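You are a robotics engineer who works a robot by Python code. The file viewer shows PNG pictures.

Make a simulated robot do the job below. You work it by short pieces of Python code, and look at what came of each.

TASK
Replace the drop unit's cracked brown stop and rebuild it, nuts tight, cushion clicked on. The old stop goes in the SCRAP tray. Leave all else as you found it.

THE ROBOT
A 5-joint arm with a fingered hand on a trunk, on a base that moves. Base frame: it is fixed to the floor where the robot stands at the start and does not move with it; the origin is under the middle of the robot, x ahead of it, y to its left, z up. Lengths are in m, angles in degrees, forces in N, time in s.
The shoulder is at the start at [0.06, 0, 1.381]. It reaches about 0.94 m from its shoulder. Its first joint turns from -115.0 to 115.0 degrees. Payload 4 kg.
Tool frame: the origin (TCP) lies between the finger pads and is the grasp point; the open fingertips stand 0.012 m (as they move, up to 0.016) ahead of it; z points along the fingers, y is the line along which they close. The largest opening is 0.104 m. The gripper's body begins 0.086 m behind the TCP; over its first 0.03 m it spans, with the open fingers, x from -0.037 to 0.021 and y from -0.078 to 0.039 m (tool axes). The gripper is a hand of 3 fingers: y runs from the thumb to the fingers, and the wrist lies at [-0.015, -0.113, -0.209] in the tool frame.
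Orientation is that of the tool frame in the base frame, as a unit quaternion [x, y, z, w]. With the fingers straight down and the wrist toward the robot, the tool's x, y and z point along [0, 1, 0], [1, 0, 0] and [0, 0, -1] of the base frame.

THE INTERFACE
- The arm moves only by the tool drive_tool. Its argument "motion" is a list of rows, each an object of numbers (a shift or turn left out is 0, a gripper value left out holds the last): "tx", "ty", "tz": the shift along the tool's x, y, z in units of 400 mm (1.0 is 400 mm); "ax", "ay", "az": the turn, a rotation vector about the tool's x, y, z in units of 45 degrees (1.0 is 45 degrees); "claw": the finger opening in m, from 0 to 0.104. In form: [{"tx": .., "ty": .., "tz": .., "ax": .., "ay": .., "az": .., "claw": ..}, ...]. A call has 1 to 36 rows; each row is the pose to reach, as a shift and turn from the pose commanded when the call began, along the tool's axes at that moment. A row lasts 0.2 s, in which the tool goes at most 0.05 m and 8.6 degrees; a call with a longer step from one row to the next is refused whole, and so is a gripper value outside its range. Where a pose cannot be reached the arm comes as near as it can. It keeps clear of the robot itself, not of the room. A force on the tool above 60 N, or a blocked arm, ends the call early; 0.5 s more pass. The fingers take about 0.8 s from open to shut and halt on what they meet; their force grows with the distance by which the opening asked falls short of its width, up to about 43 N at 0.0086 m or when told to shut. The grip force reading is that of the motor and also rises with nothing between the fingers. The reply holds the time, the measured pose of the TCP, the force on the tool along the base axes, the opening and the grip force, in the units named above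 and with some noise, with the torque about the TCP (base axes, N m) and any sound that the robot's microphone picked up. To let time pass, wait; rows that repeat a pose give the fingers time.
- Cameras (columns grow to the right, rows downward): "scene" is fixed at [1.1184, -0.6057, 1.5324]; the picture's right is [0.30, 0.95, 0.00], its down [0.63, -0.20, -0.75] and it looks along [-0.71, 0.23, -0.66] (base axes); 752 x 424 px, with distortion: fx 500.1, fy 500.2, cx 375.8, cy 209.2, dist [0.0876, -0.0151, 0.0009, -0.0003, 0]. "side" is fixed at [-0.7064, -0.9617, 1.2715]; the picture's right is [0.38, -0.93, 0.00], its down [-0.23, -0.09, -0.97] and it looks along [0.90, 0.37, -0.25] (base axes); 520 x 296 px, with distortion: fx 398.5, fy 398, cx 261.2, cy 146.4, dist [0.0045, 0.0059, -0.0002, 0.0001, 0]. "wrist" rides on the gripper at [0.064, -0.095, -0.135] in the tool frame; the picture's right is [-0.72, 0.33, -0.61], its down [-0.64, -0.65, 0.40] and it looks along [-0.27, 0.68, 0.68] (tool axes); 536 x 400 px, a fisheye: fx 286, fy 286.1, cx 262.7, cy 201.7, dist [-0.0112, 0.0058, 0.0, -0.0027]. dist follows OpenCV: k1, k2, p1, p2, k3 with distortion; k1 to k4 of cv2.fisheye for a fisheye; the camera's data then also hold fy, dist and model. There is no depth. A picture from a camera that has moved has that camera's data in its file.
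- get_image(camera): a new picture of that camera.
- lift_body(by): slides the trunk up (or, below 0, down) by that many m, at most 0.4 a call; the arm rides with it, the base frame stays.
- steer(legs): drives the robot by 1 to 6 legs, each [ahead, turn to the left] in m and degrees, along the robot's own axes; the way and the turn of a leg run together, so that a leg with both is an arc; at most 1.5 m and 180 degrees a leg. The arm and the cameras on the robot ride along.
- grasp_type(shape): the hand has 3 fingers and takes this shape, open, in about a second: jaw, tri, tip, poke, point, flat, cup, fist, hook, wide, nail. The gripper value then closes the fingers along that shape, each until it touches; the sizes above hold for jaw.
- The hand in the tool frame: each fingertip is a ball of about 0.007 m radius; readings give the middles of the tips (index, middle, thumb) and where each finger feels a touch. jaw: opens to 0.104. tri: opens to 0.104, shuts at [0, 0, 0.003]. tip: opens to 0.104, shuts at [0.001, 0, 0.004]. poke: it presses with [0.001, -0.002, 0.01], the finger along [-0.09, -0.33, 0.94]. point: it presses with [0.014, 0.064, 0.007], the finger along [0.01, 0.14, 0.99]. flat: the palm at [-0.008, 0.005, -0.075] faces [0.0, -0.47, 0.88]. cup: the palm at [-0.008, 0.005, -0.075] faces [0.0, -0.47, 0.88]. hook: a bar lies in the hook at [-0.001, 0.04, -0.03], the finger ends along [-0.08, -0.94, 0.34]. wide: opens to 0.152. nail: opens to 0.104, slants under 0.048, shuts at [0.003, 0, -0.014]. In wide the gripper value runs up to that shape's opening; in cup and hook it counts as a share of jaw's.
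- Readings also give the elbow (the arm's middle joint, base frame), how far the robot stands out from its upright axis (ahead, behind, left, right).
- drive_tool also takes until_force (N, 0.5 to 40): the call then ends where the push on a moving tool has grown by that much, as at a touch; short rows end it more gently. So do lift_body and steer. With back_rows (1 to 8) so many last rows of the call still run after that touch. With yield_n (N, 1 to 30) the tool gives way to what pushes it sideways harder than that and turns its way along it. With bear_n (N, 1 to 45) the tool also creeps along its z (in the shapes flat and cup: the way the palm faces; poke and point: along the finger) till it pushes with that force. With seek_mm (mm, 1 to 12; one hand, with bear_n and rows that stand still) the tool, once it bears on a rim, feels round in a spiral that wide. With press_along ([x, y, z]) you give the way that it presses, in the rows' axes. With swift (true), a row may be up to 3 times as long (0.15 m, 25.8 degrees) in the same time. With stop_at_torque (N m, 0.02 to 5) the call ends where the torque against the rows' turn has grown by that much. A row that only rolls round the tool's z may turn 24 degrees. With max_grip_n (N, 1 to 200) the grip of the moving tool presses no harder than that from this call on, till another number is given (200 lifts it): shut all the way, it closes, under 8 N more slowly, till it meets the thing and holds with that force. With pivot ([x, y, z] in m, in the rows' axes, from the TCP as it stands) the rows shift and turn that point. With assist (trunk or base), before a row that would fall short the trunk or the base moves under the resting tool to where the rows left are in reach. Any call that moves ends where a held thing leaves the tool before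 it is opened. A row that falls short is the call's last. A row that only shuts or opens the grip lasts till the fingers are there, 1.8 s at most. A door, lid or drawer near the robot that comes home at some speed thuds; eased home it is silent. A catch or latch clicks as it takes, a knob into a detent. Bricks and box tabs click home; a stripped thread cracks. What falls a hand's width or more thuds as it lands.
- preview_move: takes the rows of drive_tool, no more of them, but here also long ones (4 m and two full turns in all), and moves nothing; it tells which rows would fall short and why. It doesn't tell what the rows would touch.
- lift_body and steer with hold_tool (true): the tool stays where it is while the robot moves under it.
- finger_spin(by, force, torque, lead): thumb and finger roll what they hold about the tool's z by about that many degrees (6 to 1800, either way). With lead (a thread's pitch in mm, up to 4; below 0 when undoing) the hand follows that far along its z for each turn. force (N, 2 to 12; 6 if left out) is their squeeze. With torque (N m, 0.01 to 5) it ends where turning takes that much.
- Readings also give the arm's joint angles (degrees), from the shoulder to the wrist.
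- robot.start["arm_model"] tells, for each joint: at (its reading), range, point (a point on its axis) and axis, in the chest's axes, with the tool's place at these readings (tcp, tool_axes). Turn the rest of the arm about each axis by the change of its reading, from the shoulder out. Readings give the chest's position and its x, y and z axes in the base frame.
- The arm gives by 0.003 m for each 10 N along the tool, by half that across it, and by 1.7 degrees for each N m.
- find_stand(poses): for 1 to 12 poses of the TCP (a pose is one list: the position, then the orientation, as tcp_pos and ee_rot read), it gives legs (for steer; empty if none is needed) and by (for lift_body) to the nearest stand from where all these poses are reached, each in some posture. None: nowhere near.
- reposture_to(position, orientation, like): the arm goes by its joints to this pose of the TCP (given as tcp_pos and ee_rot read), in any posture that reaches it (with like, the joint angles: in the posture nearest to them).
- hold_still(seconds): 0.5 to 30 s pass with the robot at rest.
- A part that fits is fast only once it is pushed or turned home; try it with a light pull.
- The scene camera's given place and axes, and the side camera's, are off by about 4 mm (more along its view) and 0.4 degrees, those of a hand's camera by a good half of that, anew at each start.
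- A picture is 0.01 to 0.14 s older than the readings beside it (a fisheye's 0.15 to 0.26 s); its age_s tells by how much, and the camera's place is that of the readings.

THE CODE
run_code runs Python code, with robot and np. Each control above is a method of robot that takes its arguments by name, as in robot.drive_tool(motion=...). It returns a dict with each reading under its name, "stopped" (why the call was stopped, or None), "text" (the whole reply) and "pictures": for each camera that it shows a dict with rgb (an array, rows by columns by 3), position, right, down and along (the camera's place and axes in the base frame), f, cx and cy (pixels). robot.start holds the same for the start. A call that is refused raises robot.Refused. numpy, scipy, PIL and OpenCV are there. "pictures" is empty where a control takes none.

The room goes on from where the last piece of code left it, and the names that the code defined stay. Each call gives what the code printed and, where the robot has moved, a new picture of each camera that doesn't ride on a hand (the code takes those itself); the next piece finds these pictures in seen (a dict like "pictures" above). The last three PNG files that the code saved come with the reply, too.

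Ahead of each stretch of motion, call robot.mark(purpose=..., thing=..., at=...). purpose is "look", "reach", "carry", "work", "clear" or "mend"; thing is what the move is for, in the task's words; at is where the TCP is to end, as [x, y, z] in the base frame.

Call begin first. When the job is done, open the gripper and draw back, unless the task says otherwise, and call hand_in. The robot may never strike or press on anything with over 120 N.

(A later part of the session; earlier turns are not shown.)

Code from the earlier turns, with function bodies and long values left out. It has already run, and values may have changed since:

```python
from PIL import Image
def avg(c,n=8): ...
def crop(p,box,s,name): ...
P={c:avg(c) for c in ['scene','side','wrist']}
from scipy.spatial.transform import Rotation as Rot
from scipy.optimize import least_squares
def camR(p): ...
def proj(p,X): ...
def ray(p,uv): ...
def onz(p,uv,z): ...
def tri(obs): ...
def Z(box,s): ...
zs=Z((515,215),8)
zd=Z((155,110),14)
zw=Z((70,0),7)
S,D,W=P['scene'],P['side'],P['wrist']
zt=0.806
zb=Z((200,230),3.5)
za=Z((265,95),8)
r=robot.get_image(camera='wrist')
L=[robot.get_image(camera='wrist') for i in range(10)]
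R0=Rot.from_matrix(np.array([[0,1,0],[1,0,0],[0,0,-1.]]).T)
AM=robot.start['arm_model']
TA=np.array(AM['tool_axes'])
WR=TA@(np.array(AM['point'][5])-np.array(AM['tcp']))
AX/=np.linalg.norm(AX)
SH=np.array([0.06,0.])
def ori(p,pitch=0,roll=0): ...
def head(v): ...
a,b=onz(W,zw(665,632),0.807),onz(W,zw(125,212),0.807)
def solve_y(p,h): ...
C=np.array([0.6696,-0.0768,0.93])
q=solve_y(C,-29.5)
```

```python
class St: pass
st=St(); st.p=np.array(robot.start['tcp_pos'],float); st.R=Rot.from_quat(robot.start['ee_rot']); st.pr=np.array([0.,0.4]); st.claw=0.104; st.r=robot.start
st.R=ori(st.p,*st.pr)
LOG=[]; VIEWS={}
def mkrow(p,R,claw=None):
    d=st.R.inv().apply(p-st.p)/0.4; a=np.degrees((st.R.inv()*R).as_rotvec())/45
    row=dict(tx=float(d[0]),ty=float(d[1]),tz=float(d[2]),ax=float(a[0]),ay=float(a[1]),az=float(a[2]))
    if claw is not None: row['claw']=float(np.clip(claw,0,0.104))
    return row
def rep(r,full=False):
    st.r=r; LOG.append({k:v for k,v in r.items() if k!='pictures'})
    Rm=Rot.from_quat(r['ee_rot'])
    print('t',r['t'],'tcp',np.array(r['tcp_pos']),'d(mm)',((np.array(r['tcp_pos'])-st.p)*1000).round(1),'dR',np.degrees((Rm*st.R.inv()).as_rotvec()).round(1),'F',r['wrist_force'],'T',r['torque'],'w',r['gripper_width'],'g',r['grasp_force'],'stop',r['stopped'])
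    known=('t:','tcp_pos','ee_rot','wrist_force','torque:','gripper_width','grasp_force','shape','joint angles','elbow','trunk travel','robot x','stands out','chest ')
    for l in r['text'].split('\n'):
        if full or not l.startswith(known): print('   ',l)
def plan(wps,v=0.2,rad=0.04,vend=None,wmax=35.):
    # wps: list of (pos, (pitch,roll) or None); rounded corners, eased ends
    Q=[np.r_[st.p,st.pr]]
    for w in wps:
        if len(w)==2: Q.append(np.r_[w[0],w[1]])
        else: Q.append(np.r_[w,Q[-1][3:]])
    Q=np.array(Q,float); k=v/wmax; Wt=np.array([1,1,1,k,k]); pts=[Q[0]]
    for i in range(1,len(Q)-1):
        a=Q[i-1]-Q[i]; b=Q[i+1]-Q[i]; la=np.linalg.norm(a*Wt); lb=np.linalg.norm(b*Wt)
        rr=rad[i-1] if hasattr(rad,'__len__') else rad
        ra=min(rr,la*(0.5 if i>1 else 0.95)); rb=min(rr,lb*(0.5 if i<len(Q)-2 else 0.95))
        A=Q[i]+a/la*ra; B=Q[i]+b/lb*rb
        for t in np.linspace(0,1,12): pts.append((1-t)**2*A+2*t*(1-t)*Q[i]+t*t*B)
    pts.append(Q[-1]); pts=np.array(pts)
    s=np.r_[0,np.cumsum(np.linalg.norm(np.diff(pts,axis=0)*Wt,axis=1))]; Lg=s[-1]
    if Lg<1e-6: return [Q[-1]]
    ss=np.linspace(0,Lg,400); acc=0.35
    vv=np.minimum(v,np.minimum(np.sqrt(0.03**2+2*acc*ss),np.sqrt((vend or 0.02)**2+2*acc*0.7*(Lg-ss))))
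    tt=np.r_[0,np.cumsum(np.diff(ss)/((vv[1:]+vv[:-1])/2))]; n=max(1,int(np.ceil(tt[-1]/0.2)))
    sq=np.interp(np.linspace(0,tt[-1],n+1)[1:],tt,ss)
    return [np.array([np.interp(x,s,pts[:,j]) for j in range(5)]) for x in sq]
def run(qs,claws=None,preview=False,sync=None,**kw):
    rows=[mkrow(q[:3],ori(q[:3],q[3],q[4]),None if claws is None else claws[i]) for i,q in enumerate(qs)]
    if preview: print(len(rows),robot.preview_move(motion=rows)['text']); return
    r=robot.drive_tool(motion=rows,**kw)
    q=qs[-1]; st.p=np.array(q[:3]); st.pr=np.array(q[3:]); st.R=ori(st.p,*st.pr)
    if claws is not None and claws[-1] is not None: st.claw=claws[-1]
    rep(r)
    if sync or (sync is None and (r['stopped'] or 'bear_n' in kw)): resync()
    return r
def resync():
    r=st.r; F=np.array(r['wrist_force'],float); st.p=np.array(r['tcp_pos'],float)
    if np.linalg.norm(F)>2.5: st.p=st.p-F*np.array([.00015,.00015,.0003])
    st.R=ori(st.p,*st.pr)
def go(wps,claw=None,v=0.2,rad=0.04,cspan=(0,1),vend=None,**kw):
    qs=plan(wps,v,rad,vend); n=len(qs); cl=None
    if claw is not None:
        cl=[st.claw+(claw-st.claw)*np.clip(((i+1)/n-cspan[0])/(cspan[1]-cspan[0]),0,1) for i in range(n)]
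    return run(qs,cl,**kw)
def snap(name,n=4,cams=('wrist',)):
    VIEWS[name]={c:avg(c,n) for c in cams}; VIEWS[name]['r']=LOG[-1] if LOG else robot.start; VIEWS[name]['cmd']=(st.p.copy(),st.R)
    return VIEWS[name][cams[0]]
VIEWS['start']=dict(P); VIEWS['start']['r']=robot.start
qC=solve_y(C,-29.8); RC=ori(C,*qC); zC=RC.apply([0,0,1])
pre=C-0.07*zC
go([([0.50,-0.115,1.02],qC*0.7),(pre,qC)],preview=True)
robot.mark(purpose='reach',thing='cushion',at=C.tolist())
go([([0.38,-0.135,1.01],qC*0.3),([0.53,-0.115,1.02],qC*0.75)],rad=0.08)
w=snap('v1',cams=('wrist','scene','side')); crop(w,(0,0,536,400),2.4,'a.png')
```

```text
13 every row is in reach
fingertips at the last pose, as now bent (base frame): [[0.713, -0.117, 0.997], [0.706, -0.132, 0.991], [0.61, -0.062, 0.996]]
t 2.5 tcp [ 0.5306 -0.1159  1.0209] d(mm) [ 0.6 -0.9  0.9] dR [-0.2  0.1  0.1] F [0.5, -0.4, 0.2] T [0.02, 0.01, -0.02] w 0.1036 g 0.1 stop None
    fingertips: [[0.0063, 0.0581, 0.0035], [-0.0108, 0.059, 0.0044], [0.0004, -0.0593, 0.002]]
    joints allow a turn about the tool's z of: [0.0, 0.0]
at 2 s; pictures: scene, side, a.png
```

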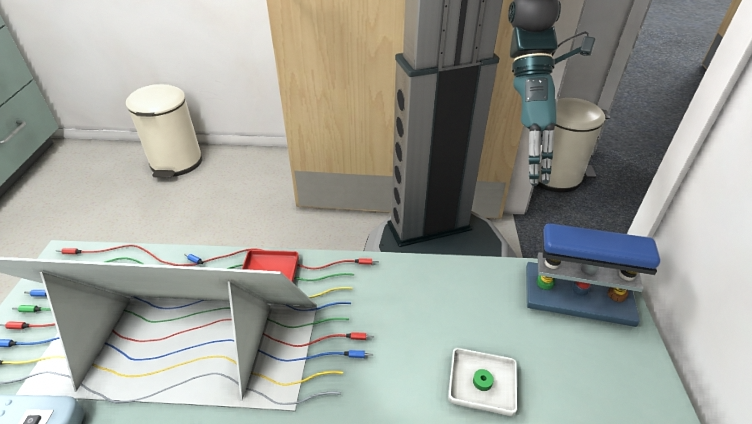

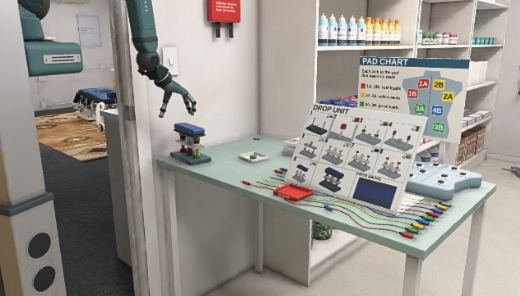

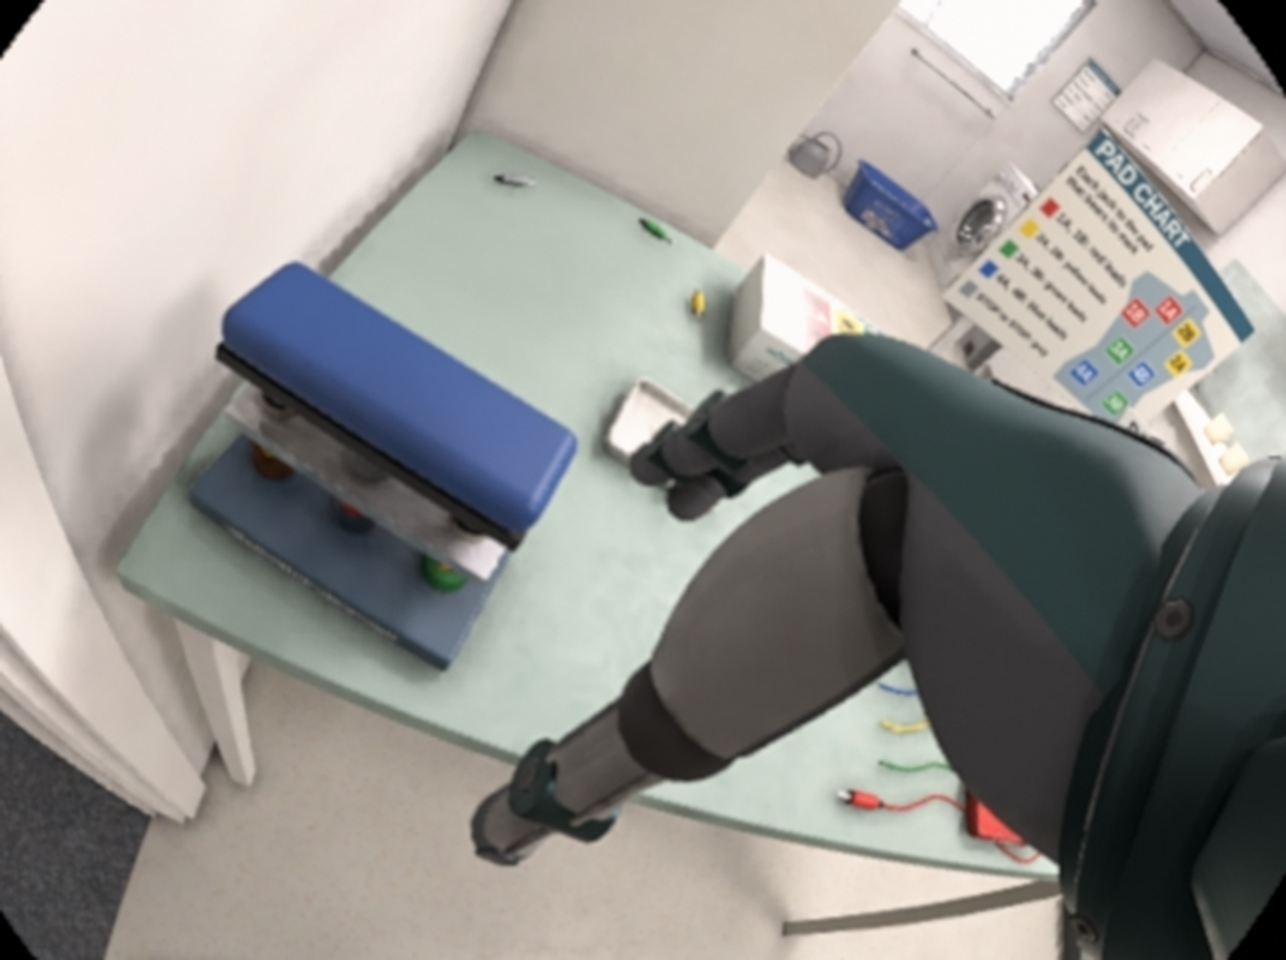

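```python
from PIL import ImageDraw
def circ(c,r,n=40):
    t=np.linspace(0,2*np.pi,n+1); return np.array(c)+np.c_[r*np.cos(t),r*np.sin(t),0*t]
def rect(c,h,L,Wd,n=8):
    u=np.array([np.cos(np.radians(h)),np.sin(np.radians(h)),0]); v=np.array([u[1],-u[0],0]); c=np.array(c)
    K=[c+a*u*L/2+b*v*Wd/2 for a,b in [(1,1),(1,-1),(-1,-1),(-1,1),(1,1)]]
    return np.vstack([np.linspace(K[i],K[i+1],n) for i in range(4)])
def over(p,box,s,name,curves=(),dots=(),gamma=1.0,col=(255,0,255)):
    a=p['rgb']
    if gamma!=1: a=(255*(a/255.)**gamma).astype(np.uint8)
    im=Image.fromarray(a).crop(box); im=im.resize((int(im.width*s),int(im.height*s)),Image.BICUBIC); d=ImageDraw.Draw(im)
    f=lambda X:[tuple(x) for x in (proj(p,X)+.5-np.array(box[:2]))*s]
    for c in curves: d.line(f(c),fill=col,width=1)
    for X in dots:
        x,y=f(X)[0]; d.line([x-5,y,x+5,y],fill=(255,0,0)); d.line([x,y-5,x,y+5],fill=(255,0,0))
    if name: im.save(name)
    return im
def tips(r):
    return np.array(r['tcp_pos'])+Rot.from_quat(r['ee_rot']).apply(np.array(r['fingertips']))
c0=np.array([0.6696,-0.0768,0]); ez=np.array([0,0,1.])
M=[rect(c0+ez*0.821,60,0.175,0.097),rect(c0+ez*0.807,60,0.175,0.097),rect(c0+ez*0.873,60,0.163,0.049),rect(c0+ez*0.918,60,0.167,0.062),rect(c0+ez*0.925,60,0.167,0.062)]
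V=VIEWS['v1']
over(V['wrist'],(60,95,320,375),4,'a.png',M,tips(V['r']),0.7)
over(V['scene'],(505,150,675,335),6,'b.png',M,tips(V['r']))
over(V['side'],(145,80,235,175),11,'c.png',M,tips(V['r']))
```

```text
at 2 s; pictures: a.png, b.png, c.png
```

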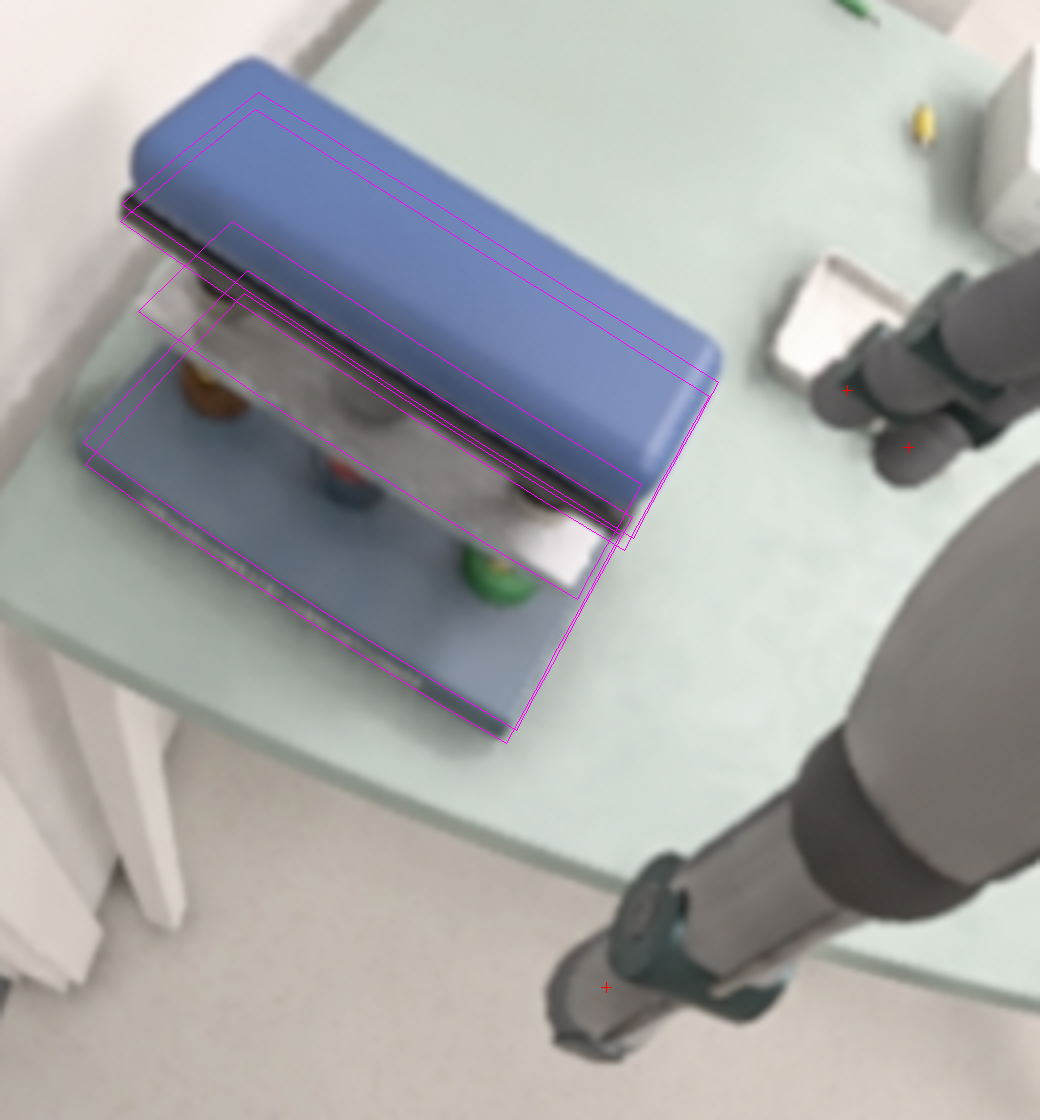

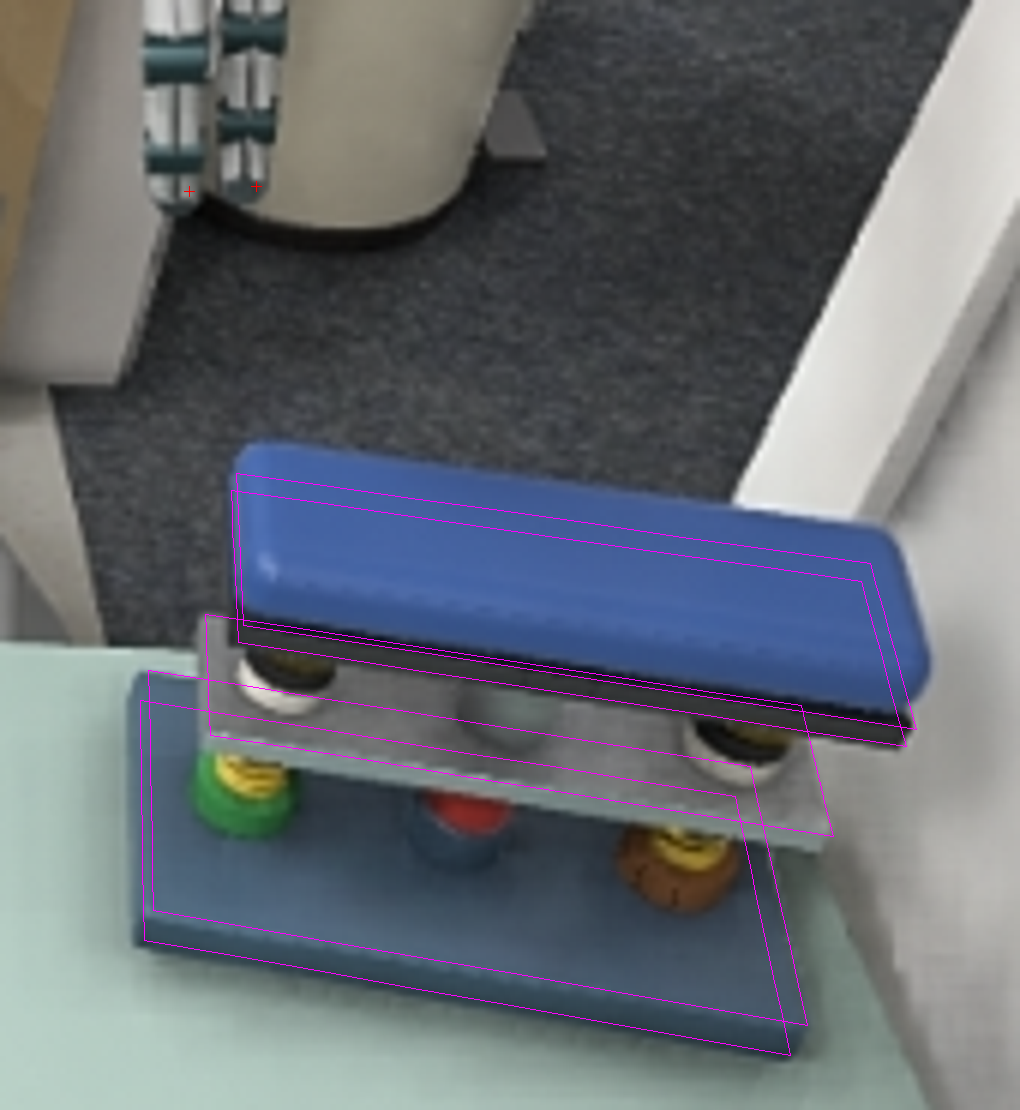

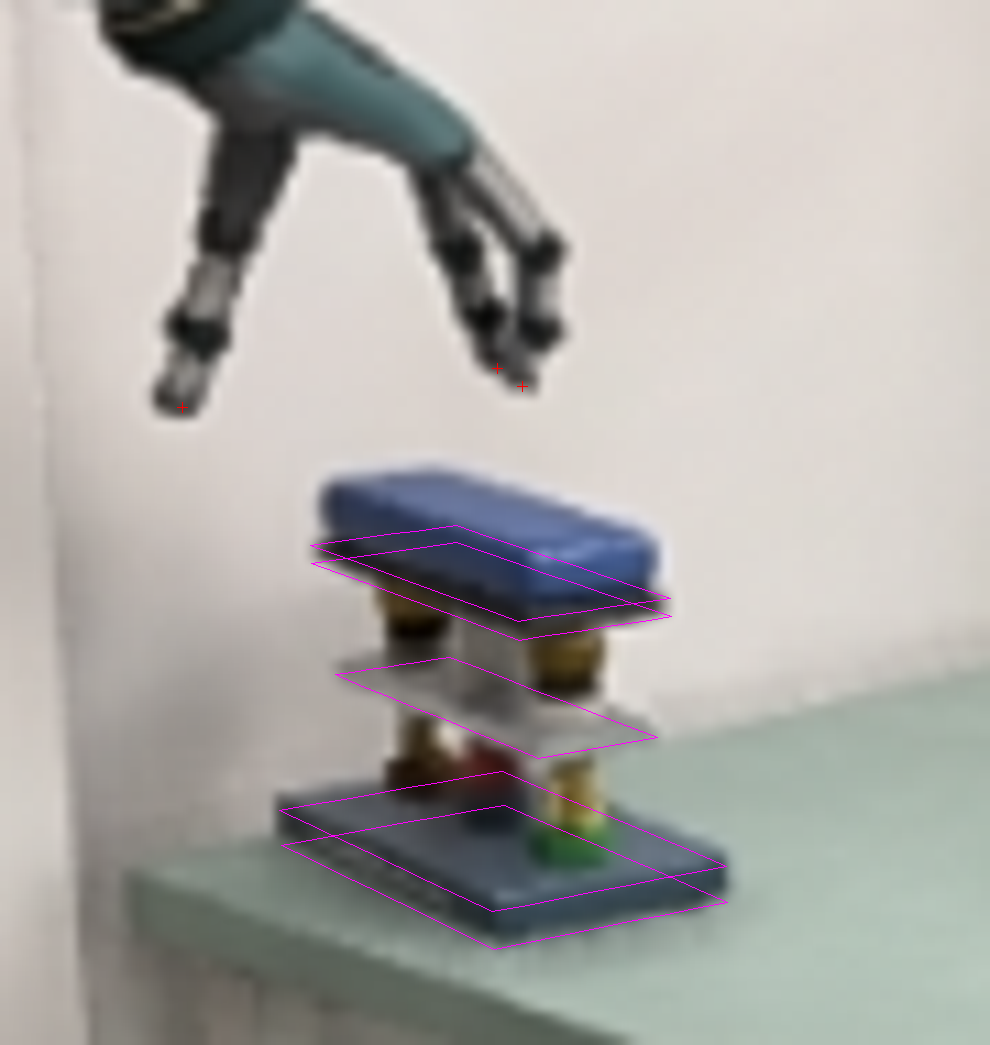

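```python
C=np.array([0.6696,-0.0762,0.930]); qC=solve_y(C,-30); RC=ori(C,*qC); zC=RC.apply([0,0,1])
pre=C-0.045*zC
go([([0.645,-0.098,1.015],qC),(pre,qC)],rad=0.035,claw=0.092)
w=snap('v2',cams=('wrist','scene','side')); V=VIEWS['v2']
over(V['wrist'],(0,0,536,400),2.4,'a.png',M,tips(V['r']),0.7)
over(V['scene'],(505,150,675,335),6,'b.png',M,tips(V['r']))
over(V['side'],(145,80,235,175),11,'c.png',M,tips(V['r']))
```

```text
t 4.3 tcp [ 0.6645 -0.0869  0.9723] d(mm) [ 1.1  0.1 -0.9] dR [-0.1 -0.  -0.1] F [0.2, -0.6, 0.3] T [-0.01, 0.03, -0.04] w 0.0944 g 0.3 stop None
    fingertips: [[0.0059, 0.0486, 0.0057], [-0.0108, 0.0531, 0.0036], [-0.0006, -0.0541, 0.0029]]
    joints allow a turn about the tool's z of: [0.0, 0.0]
at 4 s; pictures: scene, side, a.png, b.png, c.png
```

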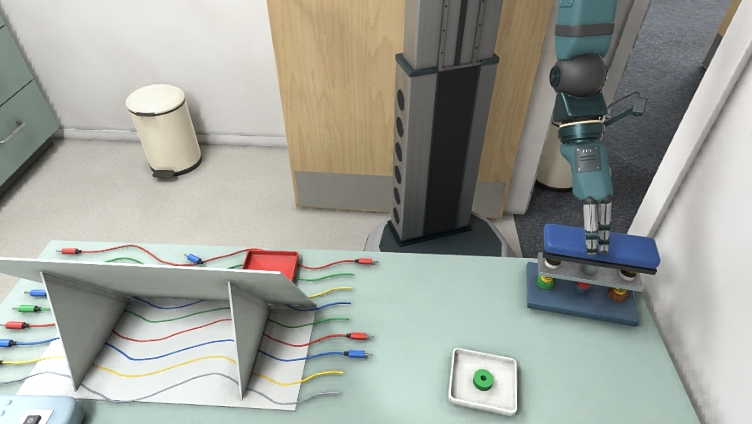

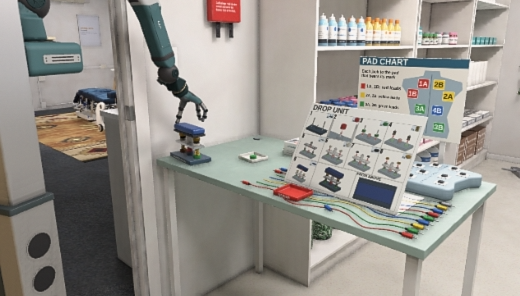

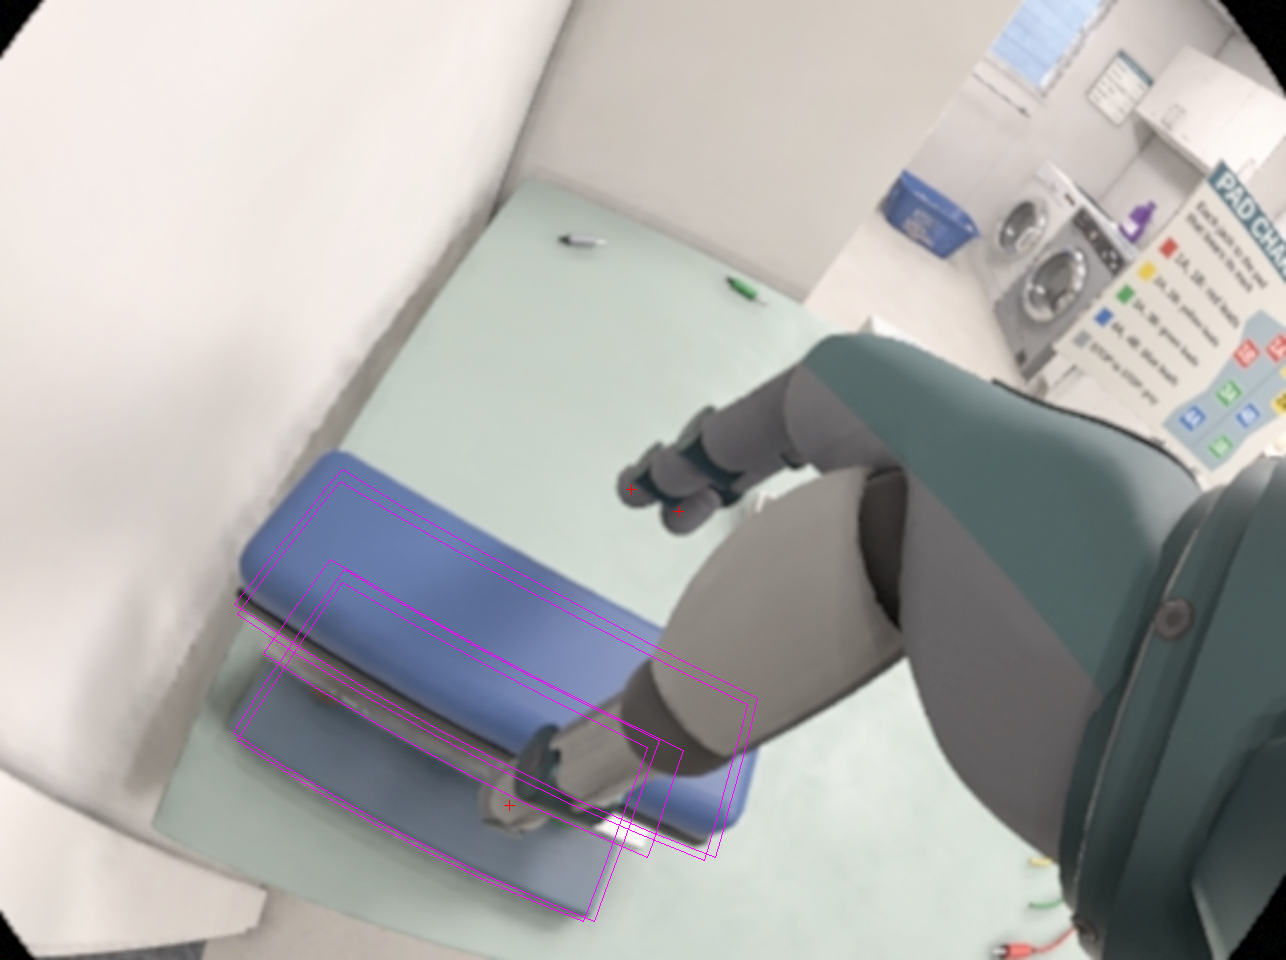

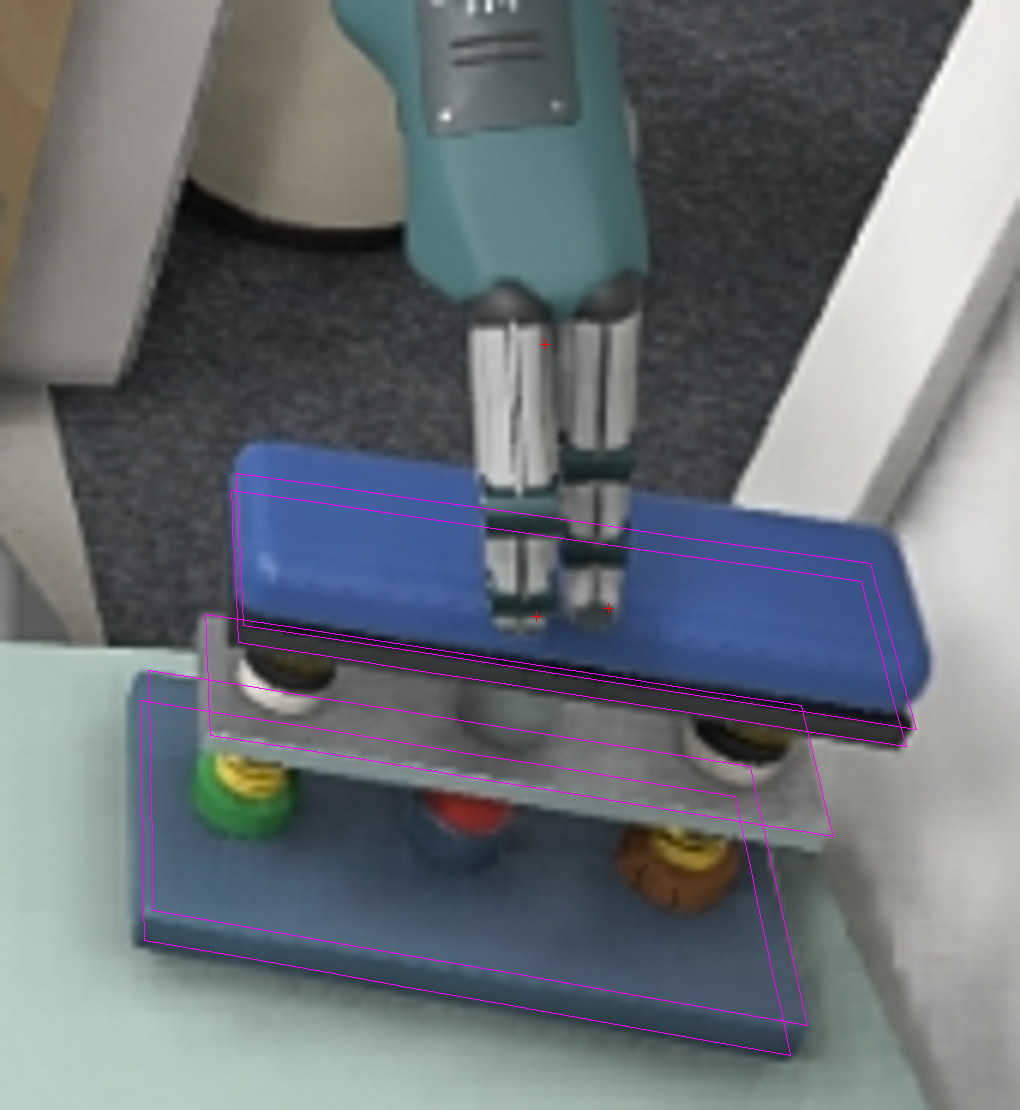

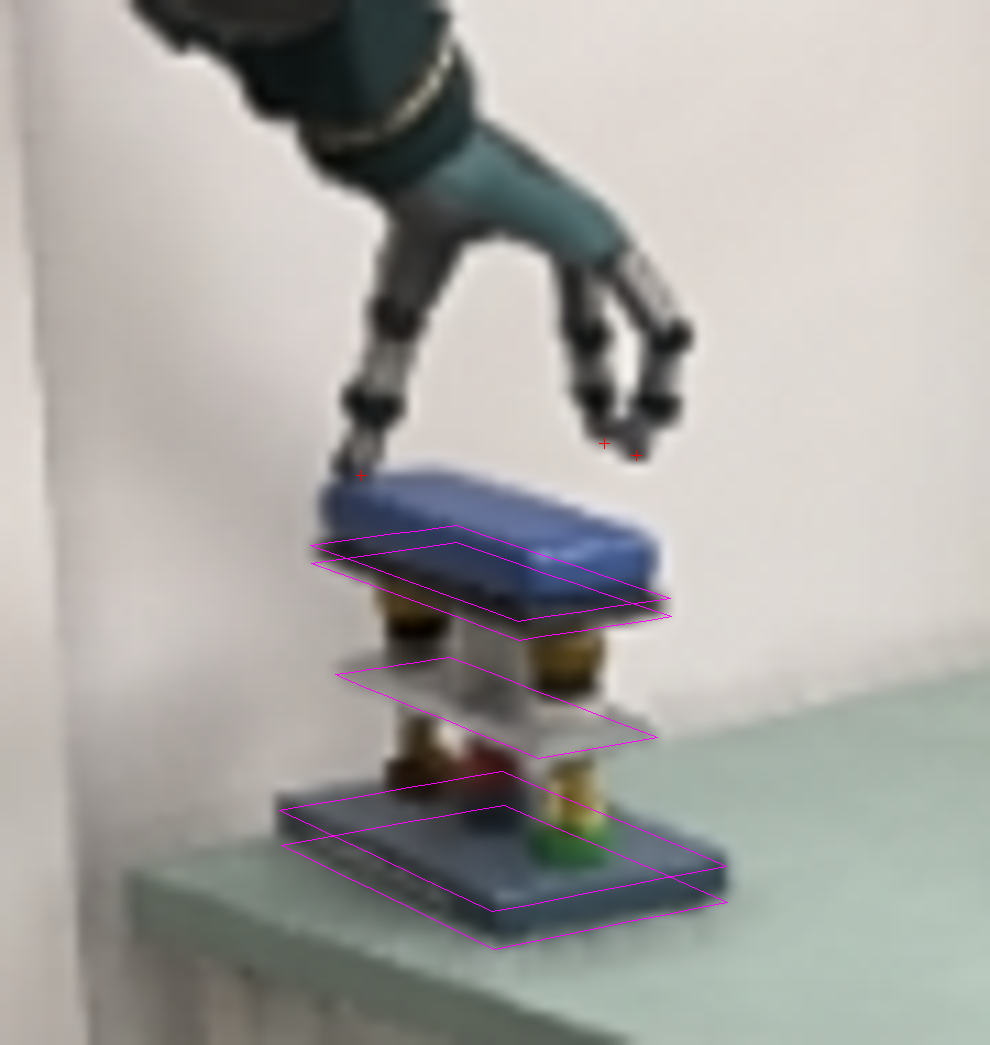

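```python
C=np.array([0.6718,-0.0762,0.936]); qC=solve_y(C,-30); RC=ori(C,*qC); zC=RC.apply([0,0,1])
robot.mark(purpose='reach',thing='cushion',at=C.tolist())
go([(C,qC)],claw=0.08,v=0.08)
def here(): return np.r_[st.p,st.pr]
def grip(w=0.0,n=1,**kw): return run([here()]*n,[w]*n,**kw)
grip(0.0,max_grip_n=30)
print(tips(st.r))
w=snap('v3',cams=('wrist','scene','side')); V=VIEWS['v3']
over(V['wrist'],(0,0,536,400),2.4,'a.png',M,tips(V['r']),0.7)
over(V['scene'],(505,150,675,335),6,'b.png',(),tips(V['r']))
over(V['side'],(145,80,235,175),11,'c.png',(),tips(V['r']))
```

```text
t 5.6 tcp [ 0.673  -0.0766  0.9374] d(mm) [ 1.2 -0.4  1.4] dR [ 0.1  0.1 -0.1] F [0.6, 0.3, -0.3] T [0.01, -0.02, 0.0] w 0.0824 g 14.2 stop None
    fingertips: [[0.006, 0.0474, 0.0039], [-0.0112, 0.0471, 0.0041], [-0.0002, -0.0477, 0.0026]]
    joints allow a turn about the tool's z of: [0.0, 0.0]
t 7.1 tcp [ 0.6734 -0.077   0.9372] d(mm) [ 1.6 -0.8  1.2] dR [ 0.  -0.1 -0.1] F [0.5, 0.0, -0.3] T [0.0, -0.02, -0.01] w 0.0537 g 29.8 stop None
    mean force: [0.16, -0.15, 0.07]
    fingertips: [[0.0065, 0.0329, 0.004], [-0.011, 0.0328, 0.0039], [0.0006, -0.0358, 0.0028]]
    touch: [[0.0064, 0.0291, 0.0043], [-0.0109, 0.0279, 0.0035], [0.0001, -0.0302, 0.0023]]
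    joints allow a turn about the tool's z of: [0.0, 0.0]
[[ 0.7055 -0.0872  0.9352]
 [ 0.697  -0.1017  0.9304]
 [ 0.6431 -0.0579  0.9347]]
at 7 s; pictures: scene, side, a.png, b.png, c.png
```

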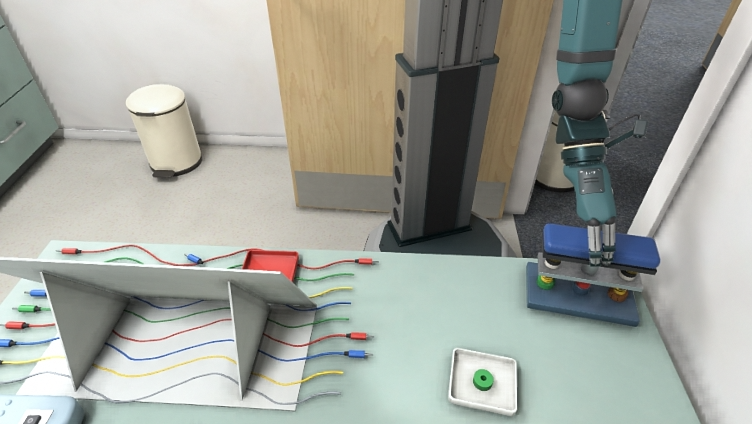

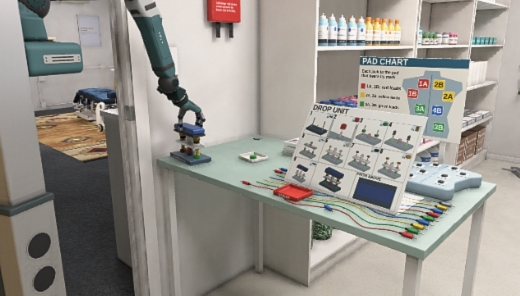

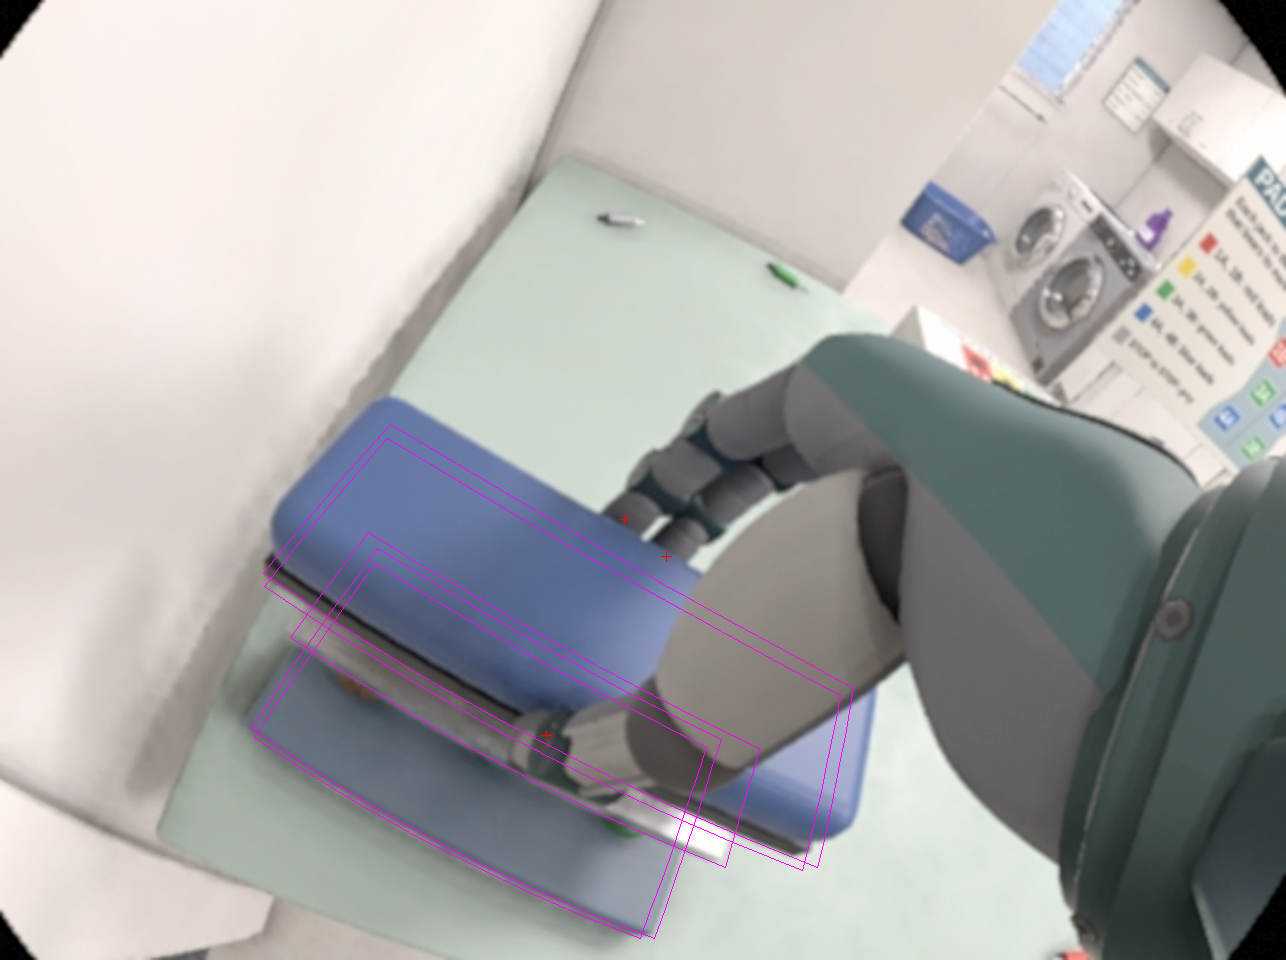

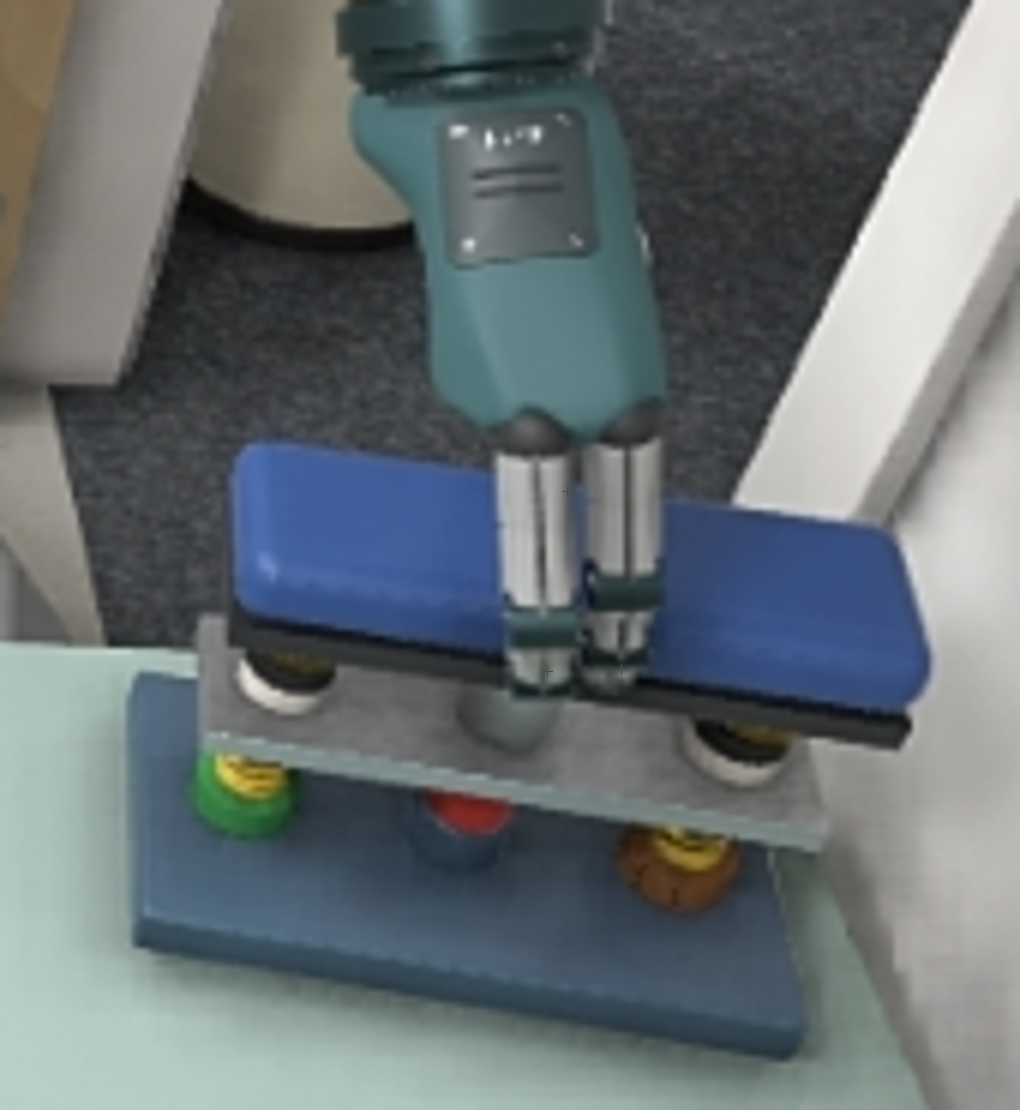

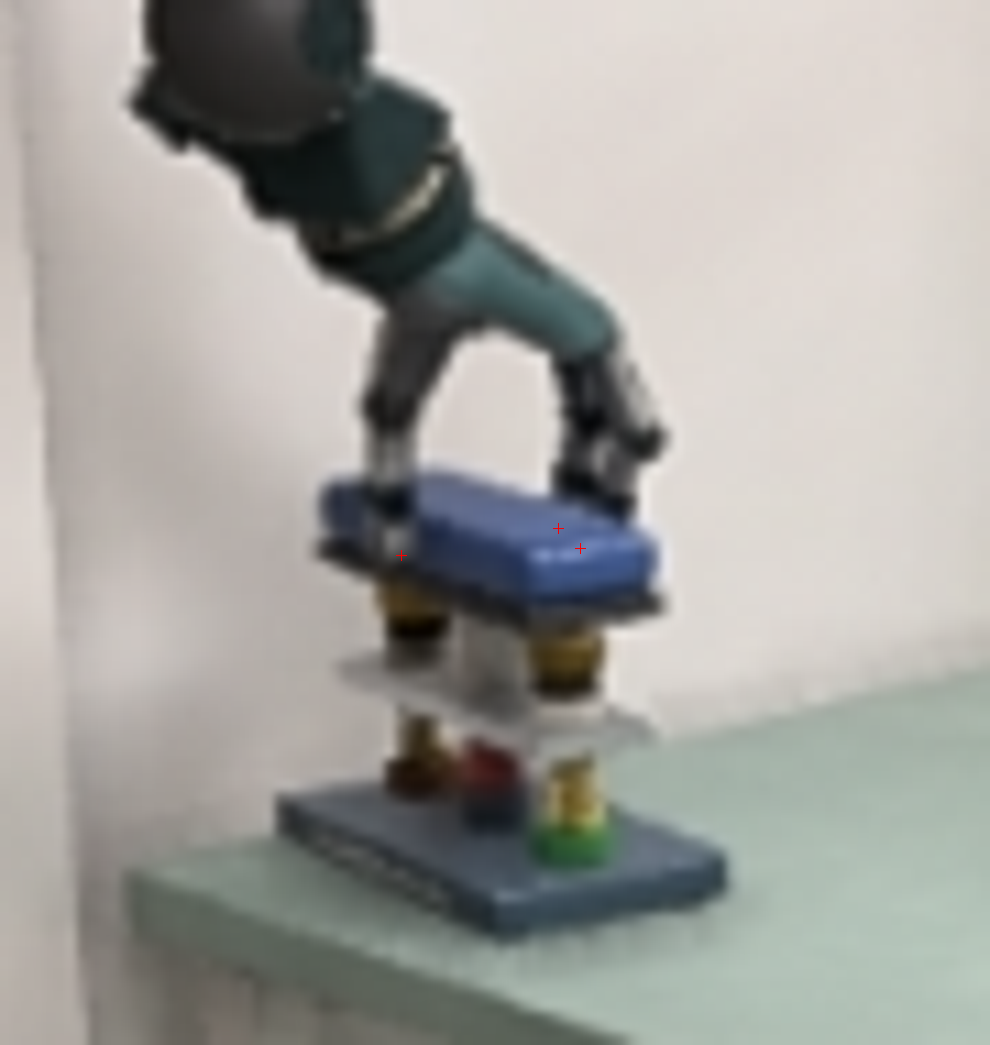

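```python
REC={}; REC['cushion_on']=(here().copy(),LOG[-1])
robot.mark(purpose='work',thing='cushion',at=(C+ez*0.014).tolist())
def line(d,n):
    q=here(); return [q+np.r_[np.array(d,float)*(i+1)/n,0,0] for i in range(n)]
run(line([0,0,0.014],5))
w=snap('v4',cams=('wrist','scene','side')); V=VIEWS['v4']
over(V['wrist'],(0,0,536,400),2.4,'a.png',M[:3],tips(V['r']),0.7)
over(V['scene'],(505,150,675,335),6,'b.png',M[:3],tips(V['r']))
over(V['side'],(145,80,235,175),11,'c.png',(),tips(V['r']))
```

```text
t 8.4 tcp [ 0.6711 -0.0769  0.9525] d(mm) [-0.7 -0.7  2.5] dR [ 0.  -0.1 -0.1] F [0.3, 1.0, -1.6] T [0.0, -0.05, 0.0] w 0.0458 g 29.6 stop None
    fingertips: [[0.0055, 0.0312, 0.0041], [-0.0108, 0.0311, 0.004], [0.0003, -0.0353, 0.0028]]
    touch: [[0.0063, 0.0278, 0.0038], [-0.011, 0.0289, 0.0037], [0.0001, -0.0296, 0.0034]]
    joints allow a turn about the tool's z of: [0.0, 0.0]
    heard: pop
at 8 s; pictures: scene, side, a.png, b.png, c.png
```

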